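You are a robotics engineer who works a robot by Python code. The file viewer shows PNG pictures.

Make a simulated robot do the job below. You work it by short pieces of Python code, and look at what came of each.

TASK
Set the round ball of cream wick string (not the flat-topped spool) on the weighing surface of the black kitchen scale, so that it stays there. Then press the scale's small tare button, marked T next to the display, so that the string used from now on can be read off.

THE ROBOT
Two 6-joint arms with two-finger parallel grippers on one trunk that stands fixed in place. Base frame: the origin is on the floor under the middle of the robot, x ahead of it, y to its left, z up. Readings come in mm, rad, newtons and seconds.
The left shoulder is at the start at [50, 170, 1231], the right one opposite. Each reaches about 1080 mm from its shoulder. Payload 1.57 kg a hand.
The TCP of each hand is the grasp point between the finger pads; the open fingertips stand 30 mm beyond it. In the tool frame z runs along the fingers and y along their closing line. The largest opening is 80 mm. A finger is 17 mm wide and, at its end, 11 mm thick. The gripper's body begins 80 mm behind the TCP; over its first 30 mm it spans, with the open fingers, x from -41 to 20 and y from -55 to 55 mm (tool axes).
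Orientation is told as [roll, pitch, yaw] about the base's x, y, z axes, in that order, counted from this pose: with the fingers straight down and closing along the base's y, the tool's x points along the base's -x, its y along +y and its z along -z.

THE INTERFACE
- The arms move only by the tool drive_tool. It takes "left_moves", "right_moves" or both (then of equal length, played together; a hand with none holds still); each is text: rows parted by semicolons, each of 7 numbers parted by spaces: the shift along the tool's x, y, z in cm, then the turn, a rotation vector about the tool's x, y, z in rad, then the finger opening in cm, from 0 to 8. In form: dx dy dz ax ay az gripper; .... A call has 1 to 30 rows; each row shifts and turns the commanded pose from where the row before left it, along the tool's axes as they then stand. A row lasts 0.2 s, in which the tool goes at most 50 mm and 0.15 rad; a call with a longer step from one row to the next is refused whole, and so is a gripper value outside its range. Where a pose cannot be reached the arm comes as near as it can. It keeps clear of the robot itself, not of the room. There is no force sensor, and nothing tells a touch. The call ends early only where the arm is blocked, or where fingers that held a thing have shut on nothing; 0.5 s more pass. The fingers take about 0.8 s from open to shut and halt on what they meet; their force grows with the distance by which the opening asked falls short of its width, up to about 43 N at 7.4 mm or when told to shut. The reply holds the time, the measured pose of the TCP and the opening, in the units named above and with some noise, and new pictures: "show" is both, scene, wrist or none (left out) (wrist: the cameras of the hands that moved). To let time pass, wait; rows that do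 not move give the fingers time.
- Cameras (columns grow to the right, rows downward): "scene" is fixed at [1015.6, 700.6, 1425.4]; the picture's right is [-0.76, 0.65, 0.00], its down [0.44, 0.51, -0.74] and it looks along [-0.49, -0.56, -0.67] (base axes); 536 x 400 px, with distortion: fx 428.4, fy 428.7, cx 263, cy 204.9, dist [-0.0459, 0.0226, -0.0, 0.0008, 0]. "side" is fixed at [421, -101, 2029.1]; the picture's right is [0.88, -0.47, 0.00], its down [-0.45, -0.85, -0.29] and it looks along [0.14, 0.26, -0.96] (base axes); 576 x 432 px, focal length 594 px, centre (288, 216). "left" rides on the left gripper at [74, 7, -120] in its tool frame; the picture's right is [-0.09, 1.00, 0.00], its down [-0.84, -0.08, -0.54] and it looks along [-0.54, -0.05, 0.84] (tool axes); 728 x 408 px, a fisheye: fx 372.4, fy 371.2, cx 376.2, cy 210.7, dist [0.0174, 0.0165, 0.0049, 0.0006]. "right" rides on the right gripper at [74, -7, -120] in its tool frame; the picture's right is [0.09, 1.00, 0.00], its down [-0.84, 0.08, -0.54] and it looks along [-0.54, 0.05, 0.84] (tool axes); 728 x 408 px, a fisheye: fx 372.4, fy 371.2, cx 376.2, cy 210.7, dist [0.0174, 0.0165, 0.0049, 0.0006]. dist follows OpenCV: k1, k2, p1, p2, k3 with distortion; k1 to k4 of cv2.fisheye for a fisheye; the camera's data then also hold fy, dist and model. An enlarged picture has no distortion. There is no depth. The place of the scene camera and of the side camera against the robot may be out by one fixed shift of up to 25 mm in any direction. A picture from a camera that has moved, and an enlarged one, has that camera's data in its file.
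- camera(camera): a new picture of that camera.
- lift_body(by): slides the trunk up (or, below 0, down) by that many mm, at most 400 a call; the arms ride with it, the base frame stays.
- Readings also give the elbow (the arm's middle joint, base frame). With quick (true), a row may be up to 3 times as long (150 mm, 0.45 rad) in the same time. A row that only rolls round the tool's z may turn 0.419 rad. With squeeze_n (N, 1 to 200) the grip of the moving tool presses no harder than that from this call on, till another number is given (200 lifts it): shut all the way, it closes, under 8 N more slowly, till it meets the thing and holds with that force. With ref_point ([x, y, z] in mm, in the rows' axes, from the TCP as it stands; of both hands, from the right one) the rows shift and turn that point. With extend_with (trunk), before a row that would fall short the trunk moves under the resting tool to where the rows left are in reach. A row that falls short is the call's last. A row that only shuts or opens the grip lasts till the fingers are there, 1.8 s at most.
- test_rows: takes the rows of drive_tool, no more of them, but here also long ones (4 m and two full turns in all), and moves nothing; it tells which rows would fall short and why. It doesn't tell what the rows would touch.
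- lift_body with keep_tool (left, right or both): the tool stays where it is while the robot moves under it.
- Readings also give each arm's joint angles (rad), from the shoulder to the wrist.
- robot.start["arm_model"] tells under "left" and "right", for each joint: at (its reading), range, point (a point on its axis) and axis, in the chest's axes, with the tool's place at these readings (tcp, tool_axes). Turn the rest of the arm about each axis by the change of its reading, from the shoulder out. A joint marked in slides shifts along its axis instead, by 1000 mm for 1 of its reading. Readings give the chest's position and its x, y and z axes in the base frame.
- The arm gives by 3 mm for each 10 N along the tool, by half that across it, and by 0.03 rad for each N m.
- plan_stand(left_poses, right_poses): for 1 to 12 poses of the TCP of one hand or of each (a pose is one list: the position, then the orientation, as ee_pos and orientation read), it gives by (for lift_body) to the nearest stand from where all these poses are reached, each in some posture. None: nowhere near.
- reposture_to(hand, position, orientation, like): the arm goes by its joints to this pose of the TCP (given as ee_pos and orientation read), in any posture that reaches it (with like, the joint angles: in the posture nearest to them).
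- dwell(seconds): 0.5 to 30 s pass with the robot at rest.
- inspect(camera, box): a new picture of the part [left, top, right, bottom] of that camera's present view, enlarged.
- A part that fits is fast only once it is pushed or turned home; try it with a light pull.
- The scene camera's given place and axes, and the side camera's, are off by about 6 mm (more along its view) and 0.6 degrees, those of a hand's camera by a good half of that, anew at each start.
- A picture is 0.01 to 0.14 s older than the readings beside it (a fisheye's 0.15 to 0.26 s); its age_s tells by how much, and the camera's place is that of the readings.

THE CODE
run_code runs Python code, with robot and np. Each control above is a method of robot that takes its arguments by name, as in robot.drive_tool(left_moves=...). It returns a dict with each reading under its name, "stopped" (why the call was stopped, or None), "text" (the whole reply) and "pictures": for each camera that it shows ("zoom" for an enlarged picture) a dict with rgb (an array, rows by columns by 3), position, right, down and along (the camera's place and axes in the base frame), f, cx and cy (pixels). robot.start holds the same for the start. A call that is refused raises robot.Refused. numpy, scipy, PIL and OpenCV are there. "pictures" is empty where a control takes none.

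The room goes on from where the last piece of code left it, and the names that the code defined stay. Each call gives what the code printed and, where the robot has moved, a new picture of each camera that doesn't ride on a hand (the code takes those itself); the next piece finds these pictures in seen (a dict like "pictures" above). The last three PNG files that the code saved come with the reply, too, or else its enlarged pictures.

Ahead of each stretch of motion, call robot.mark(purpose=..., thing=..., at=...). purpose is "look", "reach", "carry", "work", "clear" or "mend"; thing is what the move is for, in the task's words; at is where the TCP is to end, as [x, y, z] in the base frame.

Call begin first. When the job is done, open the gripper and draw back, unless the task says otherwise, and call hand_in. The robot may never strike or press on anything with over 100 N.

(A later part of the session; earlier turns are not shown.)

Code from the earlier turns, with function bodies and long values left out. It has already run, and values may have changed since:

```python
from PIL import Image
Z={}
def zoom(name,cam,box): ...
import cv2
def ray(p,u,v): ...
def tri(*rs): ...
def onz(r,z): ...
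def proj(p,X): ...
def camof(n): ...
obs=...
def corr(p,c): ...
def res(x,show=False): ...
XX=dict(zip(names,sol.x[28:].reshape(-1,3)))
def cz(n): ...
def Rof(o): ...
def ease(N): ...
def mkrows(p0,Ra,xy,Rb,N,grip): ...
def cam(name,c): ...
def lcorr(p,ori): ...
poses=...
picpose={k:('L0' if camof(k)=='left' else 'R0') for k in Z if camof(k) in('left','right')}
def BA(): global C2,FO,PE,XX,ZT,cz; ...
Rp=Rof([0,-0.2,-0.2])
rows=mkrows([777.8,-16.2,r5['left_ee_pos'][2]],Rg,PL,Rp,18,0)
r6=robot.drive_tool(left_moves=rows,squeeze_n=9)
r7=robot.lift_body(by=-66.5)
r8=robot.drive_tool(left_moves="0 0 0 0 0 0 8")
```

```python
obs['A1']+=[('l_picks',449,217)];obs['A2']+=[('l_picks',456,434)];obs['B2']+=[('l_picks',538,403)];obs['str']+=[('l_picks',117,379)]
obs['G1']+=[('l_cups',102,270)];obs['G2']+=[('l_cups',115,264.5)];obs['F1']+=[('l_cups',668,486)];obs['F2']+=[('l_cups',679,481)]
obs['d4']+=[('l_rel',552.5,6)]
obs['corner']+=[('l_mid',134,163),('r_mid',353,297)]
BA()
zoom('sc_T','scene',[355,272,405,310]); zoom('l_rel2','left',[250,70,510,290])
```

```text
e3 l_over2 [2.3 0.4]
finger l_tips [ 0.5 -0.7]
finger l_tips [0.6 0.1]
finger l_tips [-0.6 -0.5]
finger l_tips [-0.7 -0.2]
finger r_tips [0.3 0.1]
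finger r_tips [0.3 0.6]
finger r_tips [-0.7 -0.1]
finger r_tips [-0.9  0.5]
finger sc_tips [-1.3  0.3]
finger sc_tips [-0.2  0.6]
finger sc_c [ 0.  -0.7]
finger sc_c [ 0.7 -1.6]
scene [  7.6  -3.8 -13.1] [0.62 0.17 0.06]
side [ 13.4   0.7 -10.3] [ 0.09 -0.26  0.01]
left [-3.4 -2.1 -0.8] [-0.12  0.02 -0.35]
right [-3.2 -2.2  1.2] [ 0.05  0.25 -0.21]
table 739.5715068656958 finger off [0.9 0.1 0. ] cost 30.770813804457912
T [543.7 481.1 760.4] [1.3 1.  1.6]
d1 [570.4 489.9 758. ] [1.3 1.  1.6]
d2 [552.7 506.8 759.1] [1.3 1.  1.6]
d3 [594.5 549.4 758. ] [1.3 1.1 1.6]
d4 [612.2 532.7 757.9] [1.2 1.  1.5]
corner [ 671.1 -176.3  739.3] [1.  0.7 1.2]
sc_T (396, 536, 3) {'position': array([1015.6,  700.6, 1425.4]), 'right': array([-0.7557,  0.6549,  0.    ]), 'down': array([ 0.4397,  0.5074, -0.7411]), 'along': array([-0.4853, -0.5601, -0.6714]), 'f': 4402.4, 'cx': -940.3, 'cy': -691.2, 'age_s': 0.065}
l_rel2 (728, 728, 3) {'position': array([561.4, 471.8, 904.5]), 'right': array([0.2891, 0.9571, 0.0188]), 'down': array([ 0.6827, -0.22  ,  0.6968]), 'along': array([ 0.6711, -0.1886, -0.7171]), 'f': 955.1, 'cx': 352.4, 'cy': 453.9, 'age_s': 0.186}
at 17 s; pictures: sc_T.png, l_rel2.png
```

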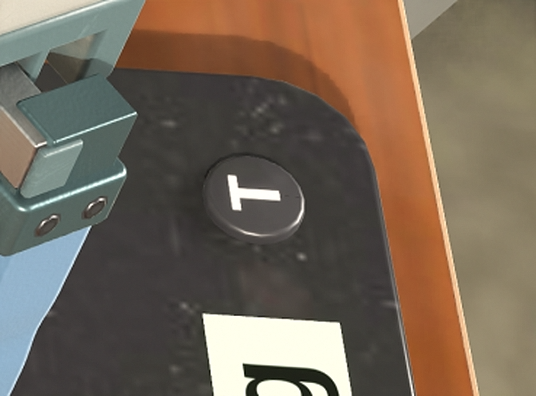

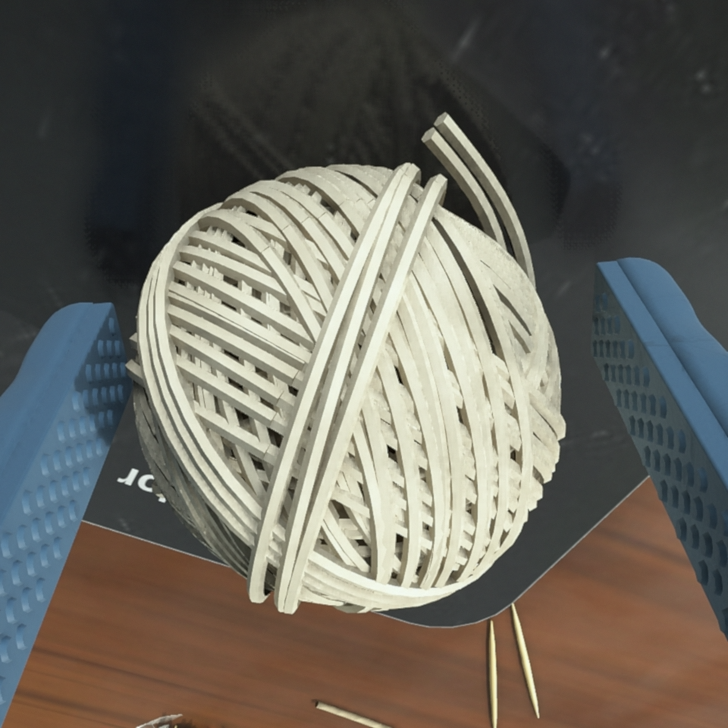

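```python
robot.mark(purpose='clear',thing='ball of cream wick string',at=[655,444.5,863])
r9=robot.lift_body(by=62); print(r9['left_ee_pos'],r9['stopped'])
T=XX['T']; Rb=Rof([0,0,-0.2]); TT=T-Rb@np.array([0.5,0,30])
rows=mkrows([654.8,444.4,r9['left_ee_pos'][2]],Rp,TT,Rb,8,[8,6.5,4.5,2.5,0,0,0,0])
tt=robot.test_rows(left_moves=rows)['text']; print(tt)
if 'every row' in tt and not r9['stopped']:
    robot.mark(purpose='reach',thing="scale's tare button",at=[round(float(x),1) for x in TT+[0,0,8]])
    r10=robot.drive_tool(left_moves=rows); print(r10['text'])
    poses['L5']=(r10['left_ee_pos'],r10['left_orientation']); picpose['l_btn']='L5'; PE['L5']=np.zeros(6)
cam('l_btn','left'); zoom('sc_btn','scene',[260,230,440,365])
```

```text
[654.6, 445.2, 862.9] None
every row is in reach
time_s: 20.0
left_ee_pos: [543.0, 482.2, 858.7]
left_orientation: [0.001, -0.003, -0.203]
left_finger_gap: 52.8
left_joint angles: [0.565, 0.0, 0.093, 0.089, 0.003, -1.567, -0.768]
left_elbow: [459.7, 429.8, 1081.4]
right_ee_pos: [517.8, -167.9, 860.3]
right_orientation: [0.001, 0.001, -0.002]
right_finger_gap: 80.1
right_joint angles: [-0.002, 0.0, 0.033, 0.033, 0.0, -1.573, 0.003]
right_elbow: [419.0, -169.3, 1079.6]
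left joints allow a turn about the tool's z of: [2.094, -3.665]
trunk travel left (down, up): [-585.0, 385.0]
chest position: [1.1, -0.1, 1079.3]
chest axes: [[1.0, 0.0, -0.001], [0.0, 1.0, -0.0005], [0.001, 0.0005, 1.0]]
sc_btn (396, 536, 3) {'position': array([1015.6,  700.6, 1425.4]), 'right': array([-0.7557,  0.6549,  0.    ]), 'down': array([ 0.4397,  0.5074, -0.7411]), 'along': array([-0.4853, -0.5601, -0.6714]), 'f': 1239.1, 'cx': 13.5, 'cy': -72.7, 'age_s': 0.085}
at 20 s; pictures: scene, side, l_btn.png, sc_btn.png
```

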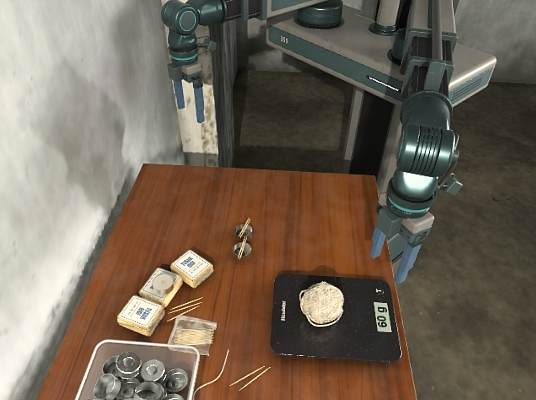

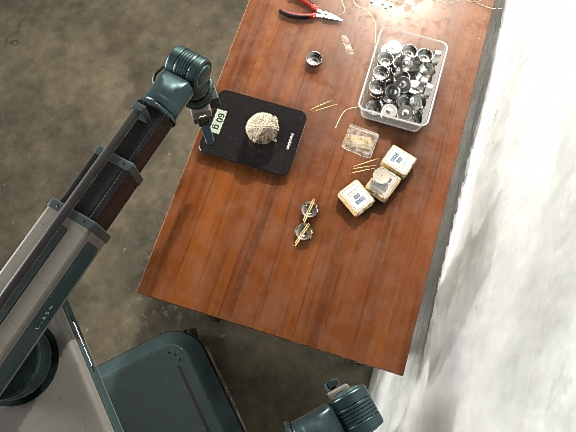

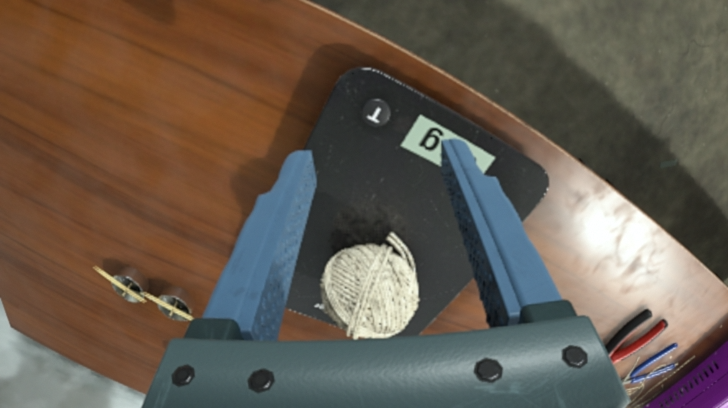

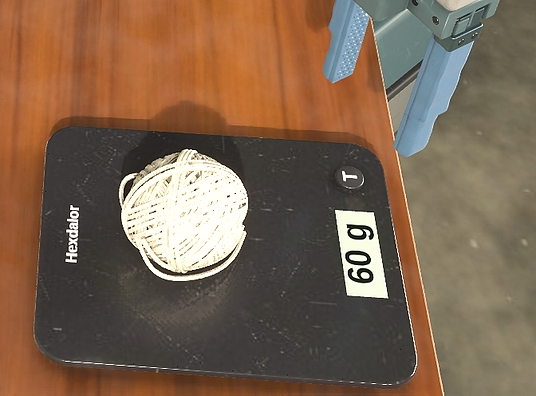

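```python
zoom('l_T','left',[340,80,460,180]); picpose['l_T']='L5'
r11=robot.drive_tool(left_moves="0 0 0 0 0 0 0",squeeze_n=200); print(r11['text'])
zoom('l_T2','left',[310,80,450,200]); poses['L6']=(r11['left_ee_pos'],r11['left_orientation']); picpose['l_T2']='L6'; PE['L6']=np.zeros(6)
print(proj(cz('l_T'),XX['T']),proj(cz('l_T'),XX['d1']),proj(cz('l_T'),XX['d2']))
```

```text
l_T (728, 728, 3) {'position': array([473.4, 504.1, 978. ]), 'right': array([ 0.2925,  0.9562, -0.0019]), 'down': array([ 0.8043, -0.245 ,  0.5414]), 'along': array([ 0.5172, -0.1599, -0.8407]), 'f': 2144.0, 'cx': 217.3, 'cy': 852.4, 'age_s': 0.192}
time_s: 22.9
left_ee_pos: [542.6, 482.3, 858.6]
left_orientation: [-0.003, 0.003, -0.206]
left_finger_gap: 0.0
left_joint angles: [0.564, 0.0, 0.094, 0.091, 0.0, -1.574, -0.768]
left_elbow: [458.3, 428.9, 1079.5]
right_ee_pos: [517.8, -167.9, 860.3]
right_orientation: [0.001, 0.001, -0.002]
right_finger_gap: 80.1
right_joint angles: [-0.002, 0.0, 0.033, 0.033, 0.0, -1.573, 0.003]
right_elbow: [419.0, -169.3, 1079.6]
left joints allow a turn about the tool's z of: [2.094, -3.665]
trunk travel left (down, up): [-585.0, 385.0]
chest position: [1.1, -0.1, 1079.3]
chest axes: [[1.0, 0.0, -0.001], [0.0, 1.0, -0.0005], [0.001, 0.0005, 1.0]]
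l_T2 (728, 728, 3) {'position': array([473.7, 505.2, 978.5]), 'right': array([ 0.292 ,  0.9564, -0.003 ]), 'down': array([ 0.8061, -0.2445,  0.5389]), 'along': array([ 0.5147, -0.1597, -0.8423]), 'f': 1839.1, 'cx': 343.3, 'cy': 732.0, 'age_s': 0.182}
[216.10905075 282.28938224] [362.06430768 481.35006372] [477.19903466 290.71688004]
at 23 s; pictures: scene, side, l_T.png, l_T2.png
```

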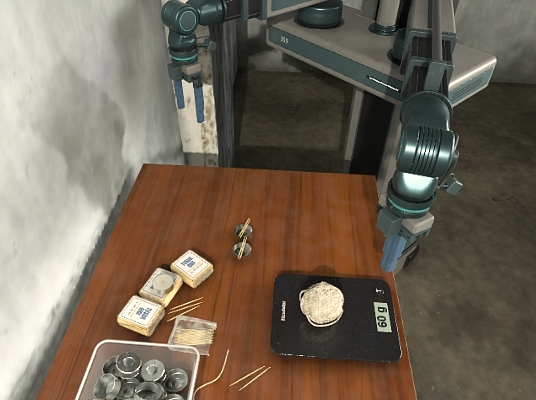

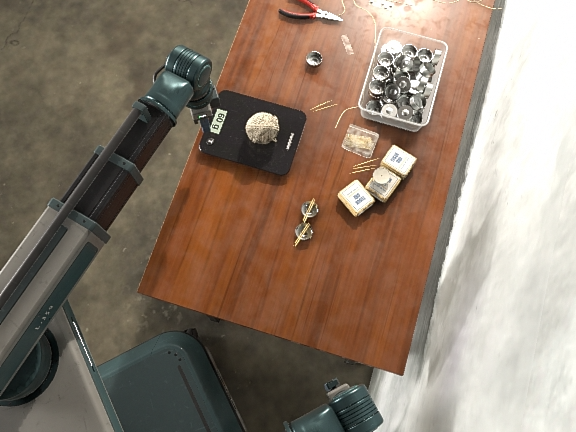

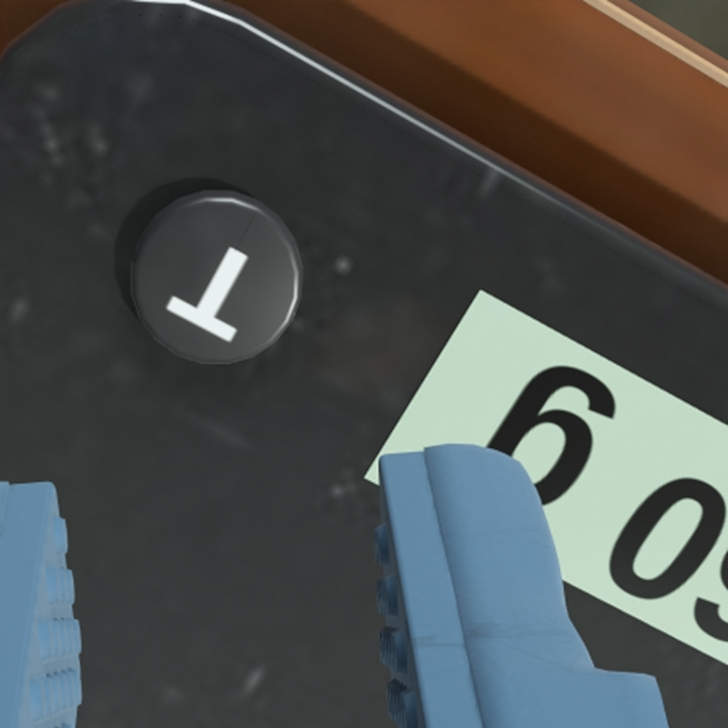

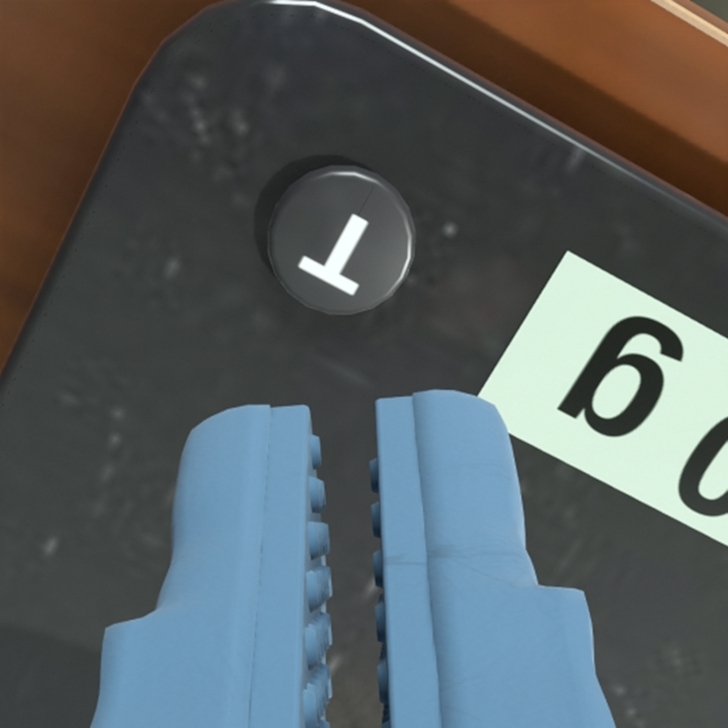

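```python
obs['T']+=[('l_T',216.5,280)]; obs['d1']+=[('l_T',364,478)]; obs['d2']+=[('l_T',480,290)]
BA()
r12=robot.lift_body(by=-61); print(r12['left_ee_pos'],r12['stopped'],r12['trunk travel left (down, up)'])
poses['L7']=(r12['left_ee_pos'],r12['left_orientation']); picpose['l_T3']='L7'; PE['L7']=np.zeros(6)
zoom('l_T3','left',[310,100,450,220]); zoom('sc_T3','scene',[350,262,410,307]); zoom('sd_T3','side',[180,110,244,158])
tcp=np.array(r12['left_ee_pos']);Rt=Rof(r12['left_orientation'])
for k in ['sc_T3','sd_T3','l_T3']:
    print(k,proj(cz(k),XX['T']).round(),[proj(cz(k),tcp+Rt@np.array(v)).round() for v in [(-8.5,0,30),(8.5,0,30)]])
```

```text
e3 l_over2 [2.2 0.5]
finger l_tips [ 0.5 -0.7]
finger l_tips [0.6 0.1]
finger l_tips [-0.6 -0.5]
finger l_tips [-0.7 -0.2]
finger r_tips [0.3 0.1]
finger r_tips [0.3 0.6]
finger r_tips [-0.7 -0.1]
finger r_tips [-0.9  0.5]
finger sc_tips [-1.3  0.3]
finger sc_tips [-0.2  0.6]
finger sc_c [ 0.  -0.7]
finger sc_c [ 0.7 -1.6]
scene [  7.7  -3.7 -12.9] [0.62 0.17 0.05]
side [13.5  0.6 -9.9] [ 0.09 -0.26  0.01]
left [-3.4 -2.1 -0.9] [-0.12  0.02 -0.35]
right [-3.2 -2.2  1.2] [ 0.05  0.25 -0.21]
table 739.5413008359835 finger off [ 0.9  0.1 -0. ] cost 30.940530128055087
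T [543.6 481.1 760.4] [1.1 0.8 1.5]
d1 [570.2 490.1 757.8] [1.1 0.8 1.5]
d2 [552.8 507.  759.2] [1.1 0.8 1.5]
d3 [594.4 549.6 758. ] [1.2 0.9 1.6]
d4 [612.2 532.8 757.9] [1.1 0.8 1.5]
corner [ 671.1 -176.3  739.3] [1.  0.7 1.2]
[543.1, 481.0, 799.1] None [-524.0, 446.0]
l_T3 (728, 728, 3) {'position': array([474.3, 504.6, 918.5]), 'right': array([ 0.2911,  0.9567, -0.003 ]), 'down': array([ 0.8063, -0.2437,  0.5391]), 'along': array([ 0.515 , -0.1593, -0.8423]), 'f': 1860.1, 'cx': 343.9, 'cy': 629.4, 'age_s': 0.209}
sc_T3 (396, 536, 3) {'position': array([1015.6,  700.6, 1425.4]), 'right': array([-0.7557,  0.6549,  0.    ]), 'down': array([ 0.4397,  0.5074, -0.7411]), 'along': array([-0.4853, -0.5601, -0.6714]), 'f': 3721.9, 'cx': -753.5, 'cy': -496.6, 'age_s': 0.055}
sd_T3 (432, 576, 3) {'position': array([ 421. , -101. , 2029.1]), 'right': array([ 0.884 , -0.4676,  0.    ]), 'down': array([-0.4475, -0.8461, -0.2896]), 'along': array([ 0.1354,  0.256 , -0.9572]), 'f': 5341.1, 'cx': 972.0, 'cy': 954.0, 'age_s': 0.052}
sc_T3 [257. 252.] [array([235., 241.]), array([297., 209.])]
sd_T3 [272. 284.] [array([298., 263.]), array([233., 279.])]
l_T3 [335. 336.] [array([339., 457.]), array([322., 280.])]
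at 24 s; pictures: scene, side, l_T3.png, sc_T3.png, sd_T3.png
```

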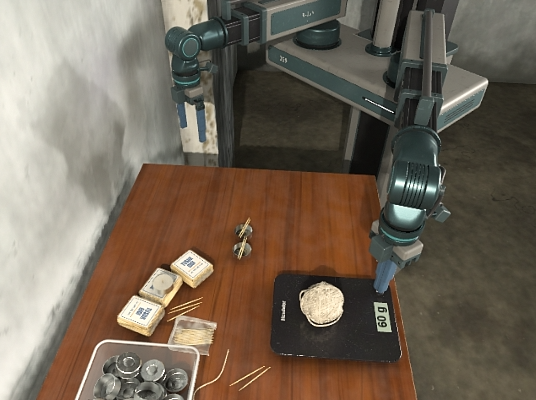

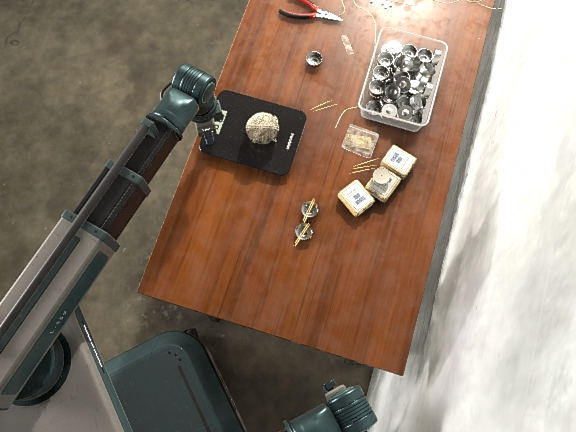

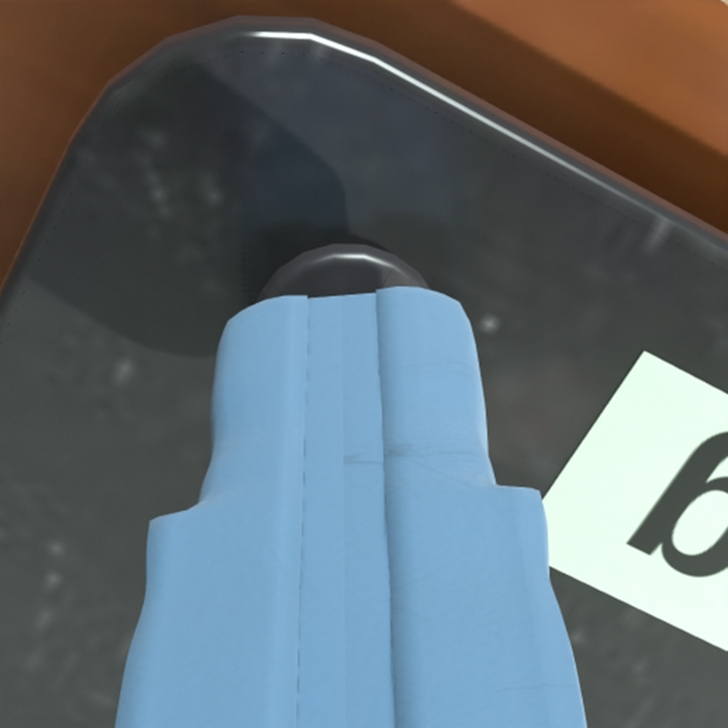

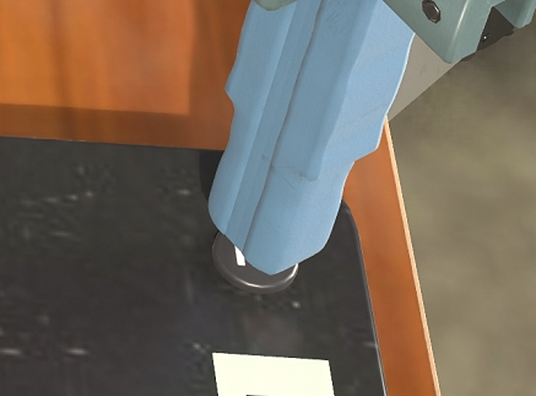

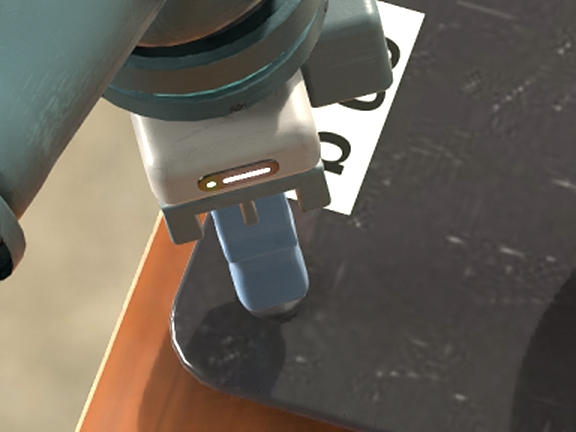

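```python
robot.mark(purpose='work',thing="scale's tare button",at=[543.1,481.4,787.5])
r13=robot.lift_body(by=-10.5); print(r13['left_ee_pos'],r13['stopped'],r13['trunk travel left (down, up)'],r13['chest position'],r13['left_elbow'])
zoom('l_T4','left',[310,100,450,220]); zoom('sc_T4','scene',[350,262,410,307]); zoom('sc_p','scene',[260,250,420,370])
```

```text
[544.8, 482.5, 788.3] None [-514.0, 456.0] [0.4, -0.3, 1008.5] [458.6, 429.9, 1007.0]
l_T4 (728, 728, 3) {'position': array([472.1, 504.7, 907.9]), 'right': array([0.2925, 0.9562, 0.    ]), 'down': array([ 0.8043, -0.2461,  0.5408]), 'along': array([ 0.5171, -0.1582, -0.8412]), 'f': 1860.1, 'cx': 343.9, 'cy': 629.4, 'age_s': 0.199}
sc_T4 (396, 536, 3) {'position': array([1015.6,  700.6, 1425.4]), 'right': array([-0.7557,  0.6549,  0.    ]), 'down': array([ 0.4397,  0.5074, -0.7411]), 'along': array([-0.4853, -0.5601, -0.6714]), 'f': 3721.9, 'cx': -753.5, 'cy': -496.6, 'age_s': 0.078}
sc_p (396, 536, 3) {'position': array([1015.6,  700.6, 1425.4]), 'right': array([-0.7557,  0.6549,  0.    ]), 'down': array([ 0.4397,  0.5074, -0.7411]), 'along': array([-0.4853, -0.5601, -0.6714]), 'f': 1392.8, 'cx': 15.1, 'cy': -146.8, 'age_s': 0.078}
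at 25 s; pictures: scene, side, l_T4.png, sc_T4.png, sc_p.png
```

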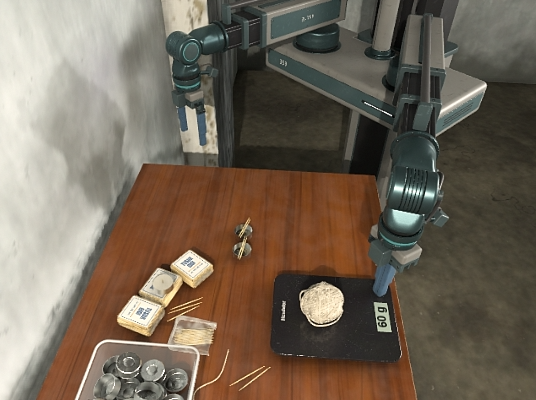

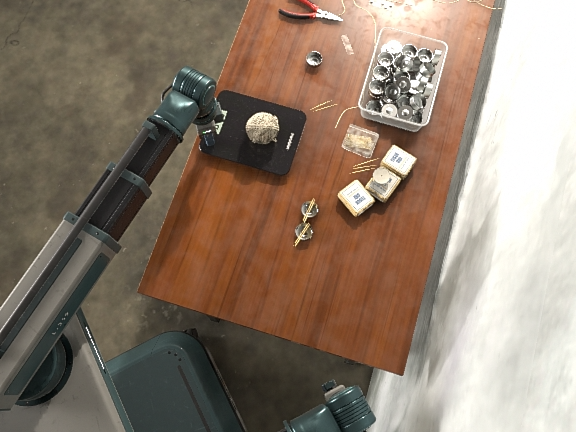

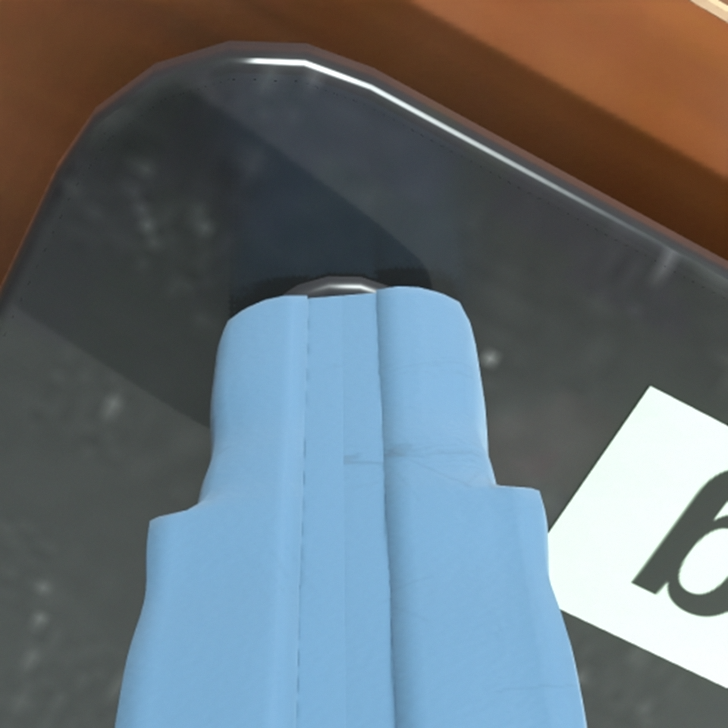

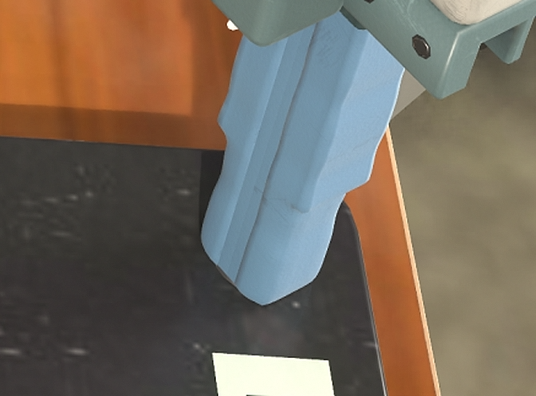

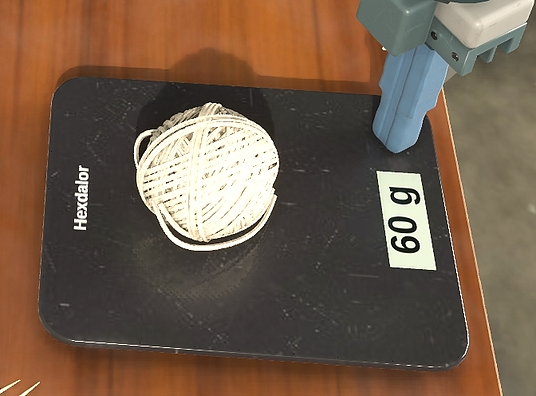

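```python
q=cz('sc_T3'); print('px per mm down',proj(q,[548,490,759])-proj(q,[548,490,760]))
a=cv2.cvtColor(Z['sc_T3']['rgb'],cv2.COLOR_RGB2GRAY); b=cv2.cvtColor(Z['sc_T4']['rgb'],cv2.COLOR_RGB2GRAY)
m=cv2.matchTemplate(b,a[130:215,245:325],cv2.TM_CCOEFF_NORMED); print(np.array(cv2.minMaxLoc(m)[3])-[245,130],cv2.minMaxLoc(m)[1])
p=zoom('sc_T5','scene',[368,281,392,299])
im=np.hstack([cv2.resize(Z['sc_T3']['rgb'][200:320,190:340],None,fx=4,fy=4,interpolation=cv2.INTER_CUBIC),cv2.resize(Z['sc_T4']['rgb'][200:320,190:340],None,fx=4,fy=4,interpolation=cv2.INTER_CUBIC)])
Image.fromarray((255*(im/255.)**0.7).astype(np.uint8)).save('cmp.png')
p=cam('r_now','right'); print(proj(p,XX['T']))
```

```text
px per mm down [-0.92926952  2.80673722]
[-8 32] 0.9894992113113403
sc_T5 (396, 536, 3) {'position': array([1015.6,  700.6, 1425.4]), 'right': array([-0.7557,  0.6549,  0.    ]), 'down': array([ 0.4397,  0.5074, -0.7411]), 'along': array([-0.4853, -0.5601, -0.6714]), 'f': 6447.4, 'cx': -1500.3, 'cy': -1088.1, 'age_s': 0.078}
[884.5507249  253.00817323]
at 25 s; pictures: sc_T5.png, cmp.png, r_now.png
```

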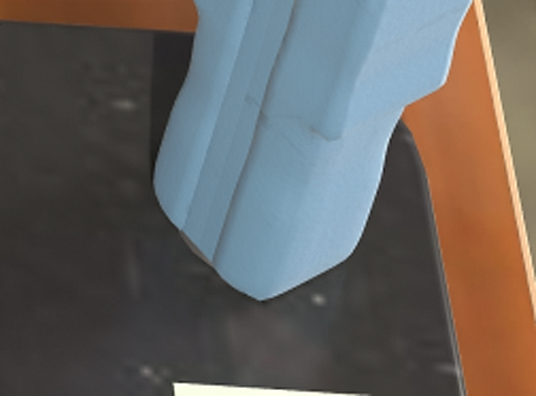

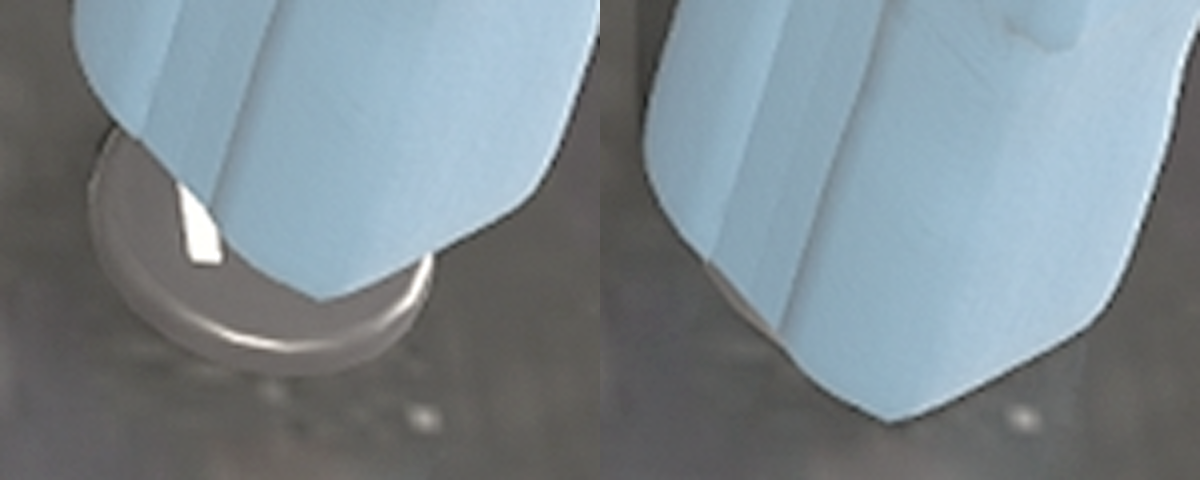

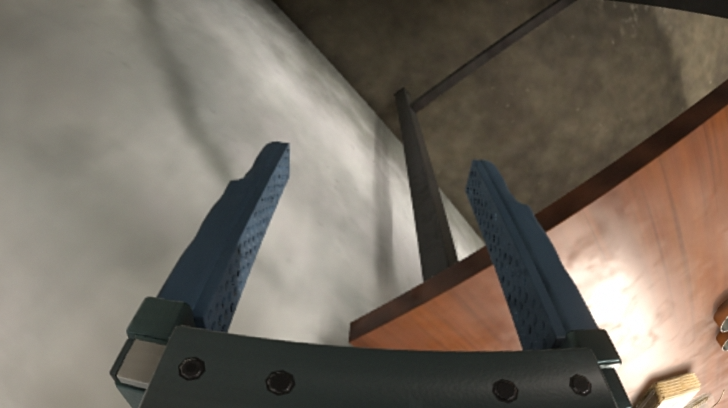

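```python
r14=robot.dwell(seconds=0.5); print(r14['time_s'],r14['left_ee_pos'],r14['right_ee_pos'])
zoom('l_T5','left',[310,100,450,220]); zoom('sc_T6','scene',[350,262,410,307]); zoom('sc_p','scene',[260,250,420,370])
```

```text
25.3 [544.7, 482.5, 788.4] [516.8, -169.3, 787.8]
l_T5 (728, 728, 3) {'position': array([472. , 504.7, 907.9]), 'right': array([2.925e-01, 9.562e-01, 1.000e-04]), 'down': array([ 0.8041, -0.2461,  0.5411]), 'along': array([ 0.5175, -0.1582, -0.8409]), 'f': 1860.1, 'cx': 343.9, 'cy': 629.4, 'age_s': 0.209}
sc_T6 (396, 536, 3) {'position': array([1015.6,  700.6, 1425.4]), 'right': array([-0.7557,  0.6549,  0.    ]), 'down': array([ 0.4397,  0.5074, -0.7411]), 'along': array([-0.4853, -0.5601, -0.6714]), 'f': 3721.9, 'cx': -753.5, 'cy': -496.6, 'age_s': 0.054}
sc_p (396, 536, 3) {'position': array([1015.6,  700.6, 1425.4]), 'right': array([-0.7557,  0.6549,  0.    ]), 'down': array([ 0.4397,  0.5074, -0.7411]), 'along': array([-0.4853, -0.5601, -0.6714]), 'f': 1392.8, 'cx': 15.1, 'cy': -146.8, 'age_s': 0.054}
at 25 s; pictures: scene, side, l_T5.png, sc_T6.png, sc_p.png
```

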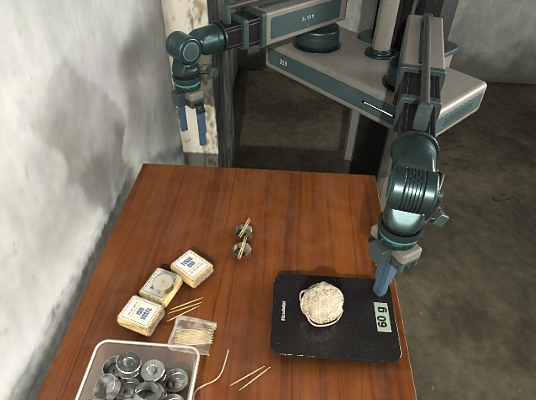

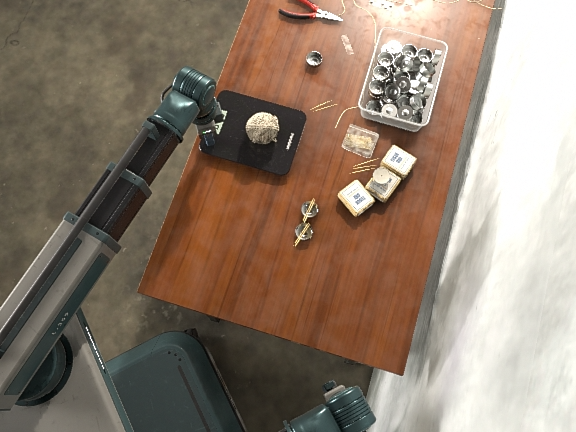

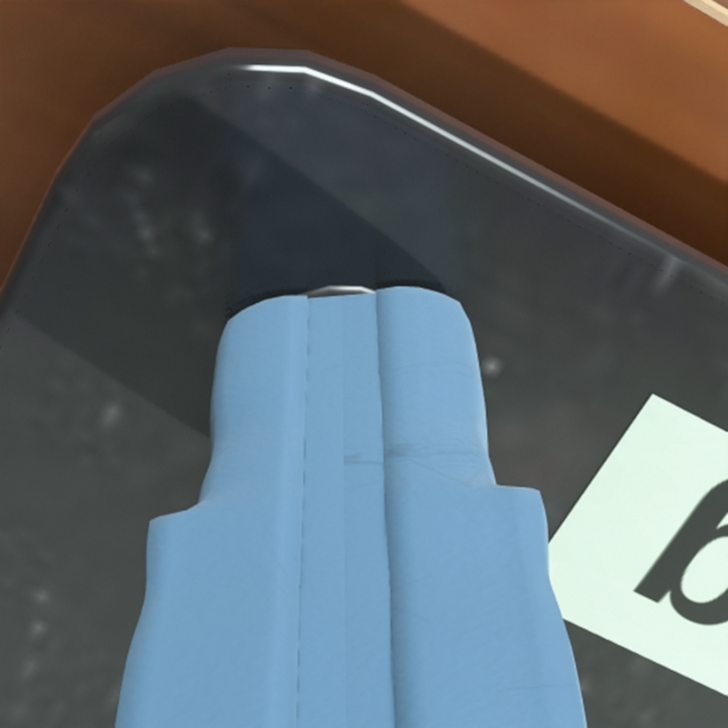

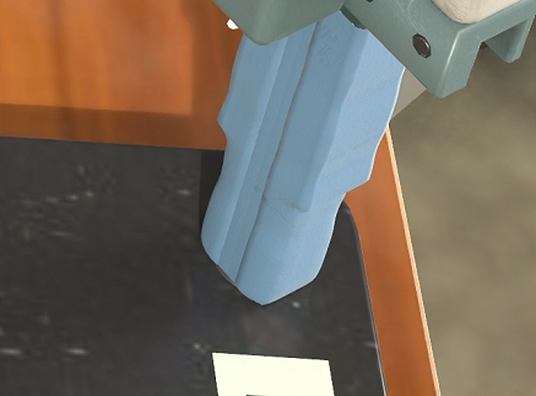

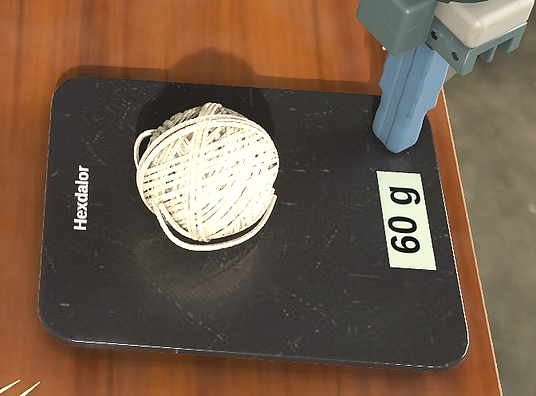

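```python
r15=robot.lift_body(by=-1.5); print(r15['time_s'],r15['left_ee_pos'],r15['stopped'],r15['trunk travel left (down, up)'])
zoom('l_T6','left',[310,100,450,220]); zoom('sc_T7','scene',[350,262,410,307]); zoom('sc_p','scene',[260,250,420,370])
```

```text
25.9 [544.6, 482.4, 788.1] None [-512.0, 458.0]
l_T6 (728, 728, 3) {'position': array([473.4, 503.7, 907.7]), 'right': array([0.2902, 0.9569, 0.0029]), 'down': array([ 0.8029, -0.245 ,  0.5434]), 'along': array([ 0.5207, -0.1554, -0.8395]), 'f': 1860.1, 'cx': 343.9, 'cy': 629.4, 'age_s': 0.185}
sc_T7 (396, 536, 3) {'position': array([1015.6,  700.6, 1425.4]), 'right': array([-0.7557,  0.6549,  0.    ]), 'down': array([ 0.4397,  0.5074, -0.7411]), 'along': array([-0.4853, -0.5601, -0.6714]), 'f': 3721.9, 'cx': -753.5, 'cy': -496.6, 'age_s': 0.064}
sc_p (396, 536, 3) {'position': array([1015.6,  700.6, 1425.4]), 'right': array([-0.7557,  0.6549,  0.    ]), 'down': array([ 0.4397,  0.5074, -0.7411]), 'along': array([-0.4853, -0.5601, -0.6714]), 'f': 1392.8, 'cx': 15.1, 'cy': -146.8, 'age_s': 0.064}
at 26 s; pictures: scene, side, l_T6.png, sc_T7.png, sc_p.png
```

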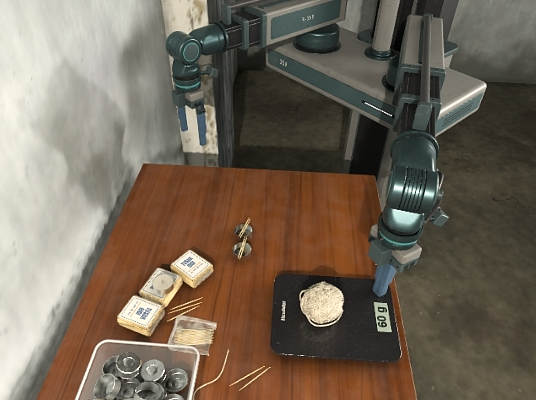

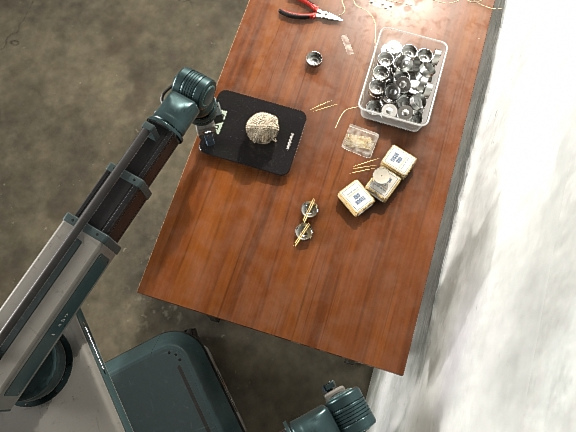

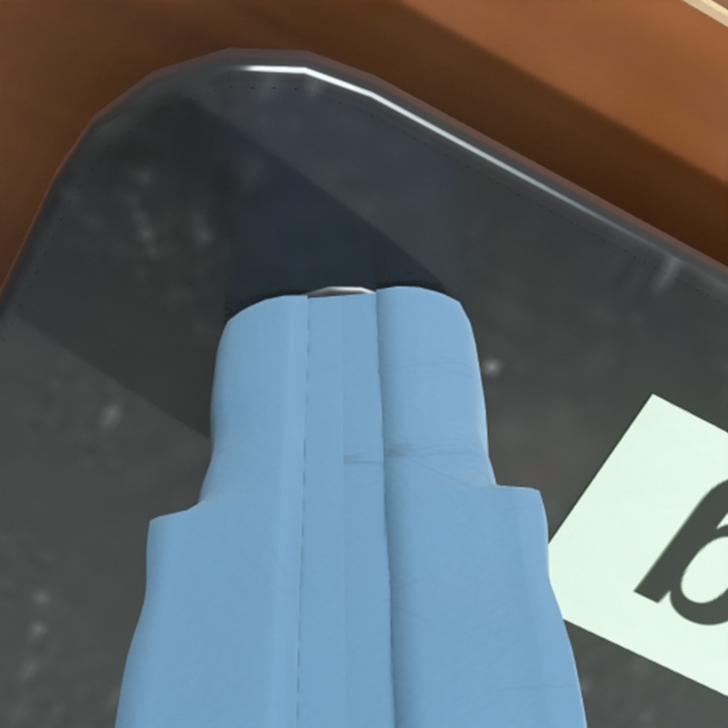

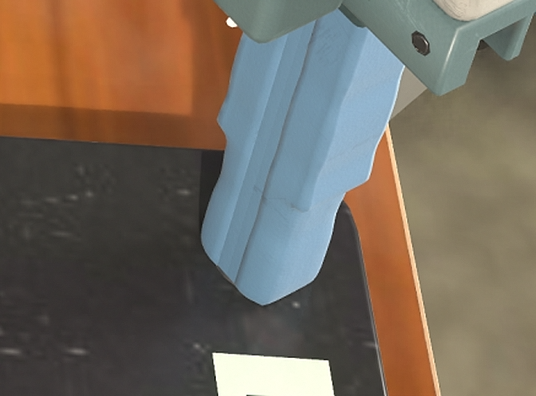

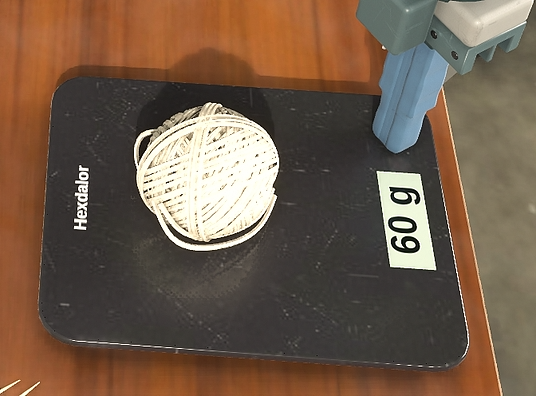

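```python
robot.mark(purpose='clear',thing="scale's tare button",at=[543.1,481.4,826])
r16=robot.lift_body(by=40); print(r16['time_s'],r16['left_ee_pos'],r16['stopped'])
zoom('sc_p','scene',[260,250,420,370])
```

```text
27.1 [545.2, 482.7, 825.5] None
sc_p (396, 536, 3) {'position': array([1015.6,  700.6, 1425.4]), 'right': array([-0.7557,  0.6549,  0.    ]), 'down': array([ 0.4397,  0.5074, -0.7411]), 'along': array([-0.4853, -0.5601, -0.6714]), 'f': 1392.8, 'cx': 15.1, 'cy': -146.8, 'age_s': 0.061}
at 27 s; pictures: scene, side, sc_p.png
```

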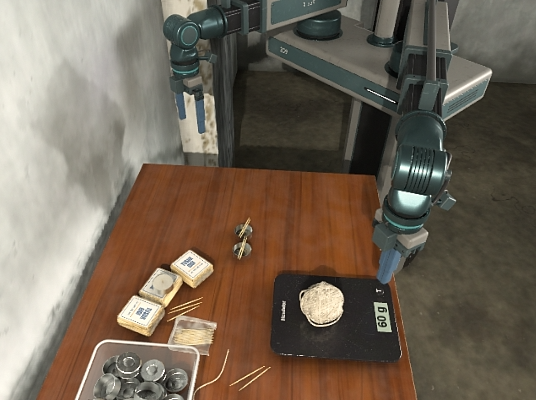

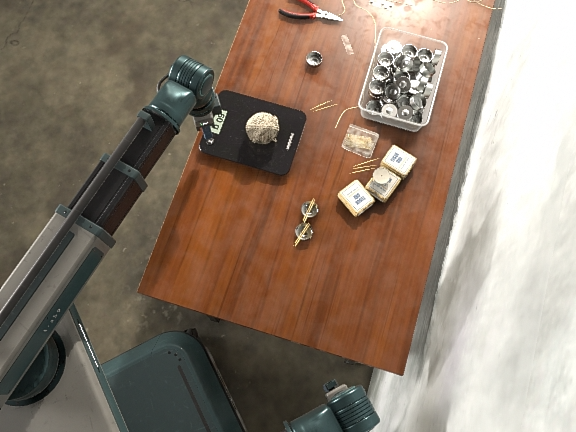

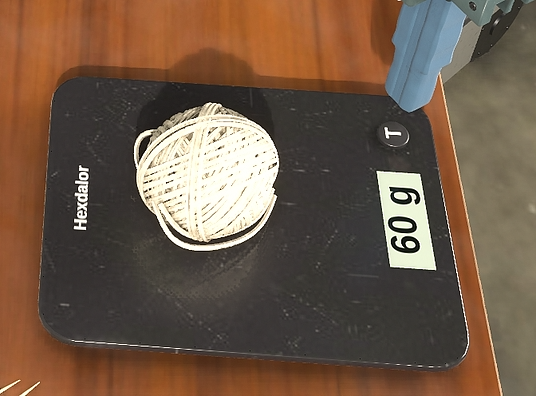

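```python
r17=robot.dwell(seconds=1.5); print(r17['time_s'],r17['left_ee_pos'])
zoom('sc_p','scene',[260,250,420,370])
```

```text
28.6 [545.3, 482.7, 825.6]
sc_p (396, 536, 3) {'position': array([1015.6,  700.6, 1425.4]), 'right': array([-0.7557,  0.6549,  0.    ]), 'down': array([ 0.4397,  0.5074, -0.7411]), 'along': array([-0.4853, -0.5601, -0.6714]), 'f': 1392.8, 'cx': 15.1, 'cy': -146.8, 'age_s': 0.094}
at 29 s; pictures: scene, side, sc_p.png
```

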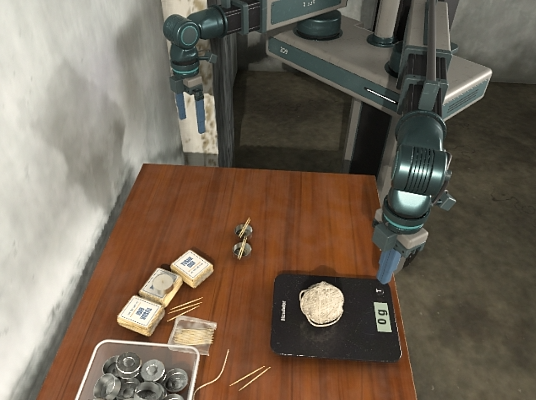

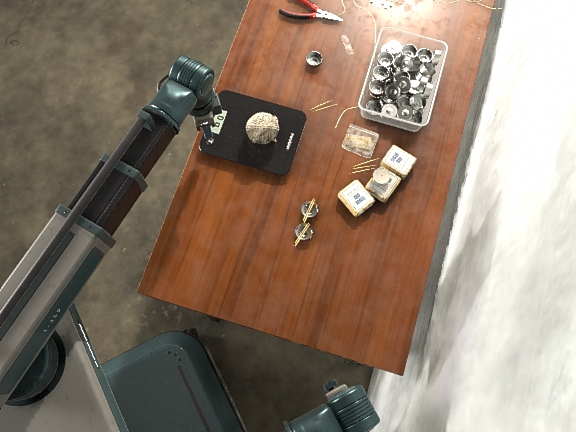

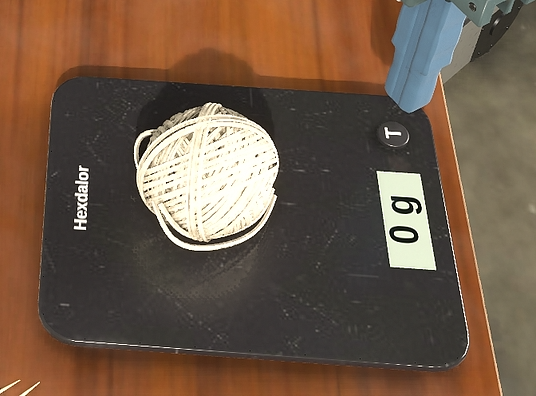

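```python
robot.mark(purpose='clear',thing='black kitchen scale',at=[485,444,935])
r18=robot.lift_body(by=110)
rows=mkrows(r18['left_ee_pos'],Rb,[485,444],Rb,5,8)
r19=robot.drive_tool(left_moves=rows); print(r19['left_ee_pos'],r19['left_finger_gap'],r19['stopped'])
zoom('sc_end','scene',[260,250,420,370]); zoom('sd_end','side',[185,80,325,185])
```

```text
[485.9, 442.7, 936.1] 79.5 None
sc_end (396, 536, 3) {'position': array([1015.6,  700.6, 1425.4]), 'right': array([-0.7557,  0.6549,  0.    ]), 'down': array([ 0.4397,  0.5074, -0.7411]), 'along': array([-0.4853, -0.5601, -0.6714]), 'f': 1392.8, 'cx': 15.1, 'cy': -146.8, 'age_s': 0.087}
sd_end (432, 576, 3) {'position': array([ 421. , -101. , 2029.1]), 'right': array([ 0.884 , -0.4676,  0.    ]), 'down': array([-0.4475, -0.8461, -0.2896]), 'along': array([ 0.1354,  0.256 , -0.9572]), 'f': 2441.6, 'cx': 423.8, 'cy': 559.5, 'age_s': 0.085}
at 32 s; pictures: scene, side, sc_end.png, sd_end.png
```

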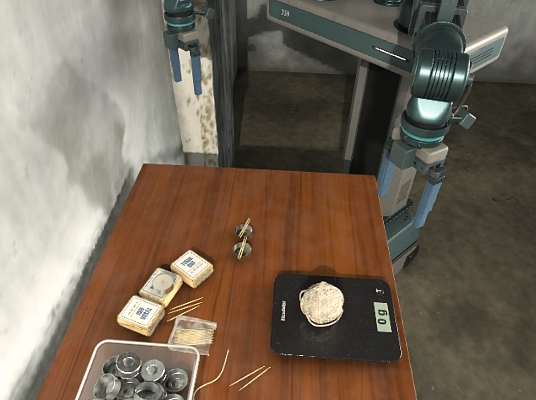

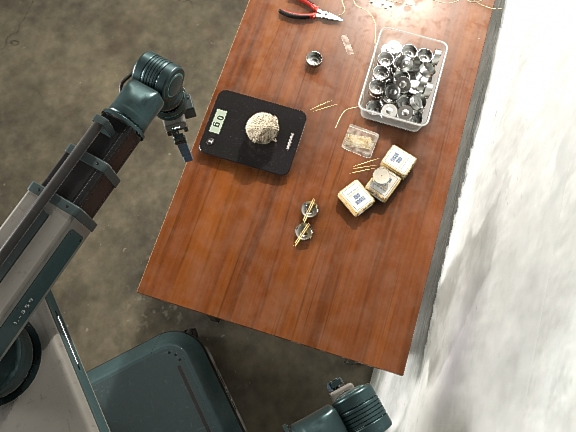

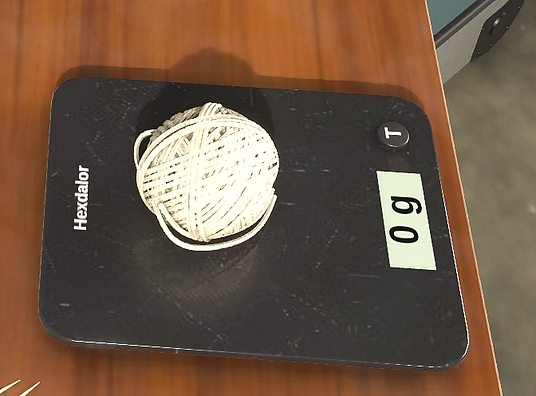

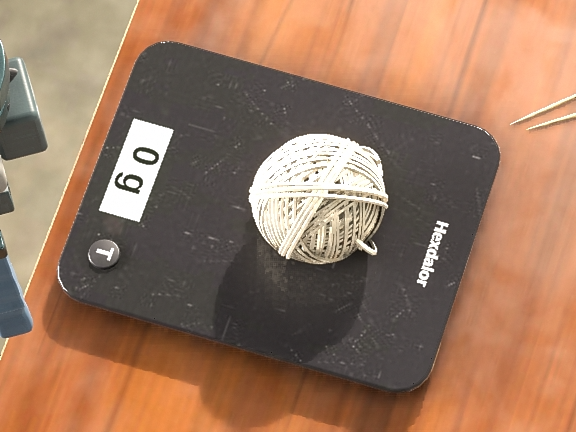

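Request:
hand_in()

```text
Handed in.
```

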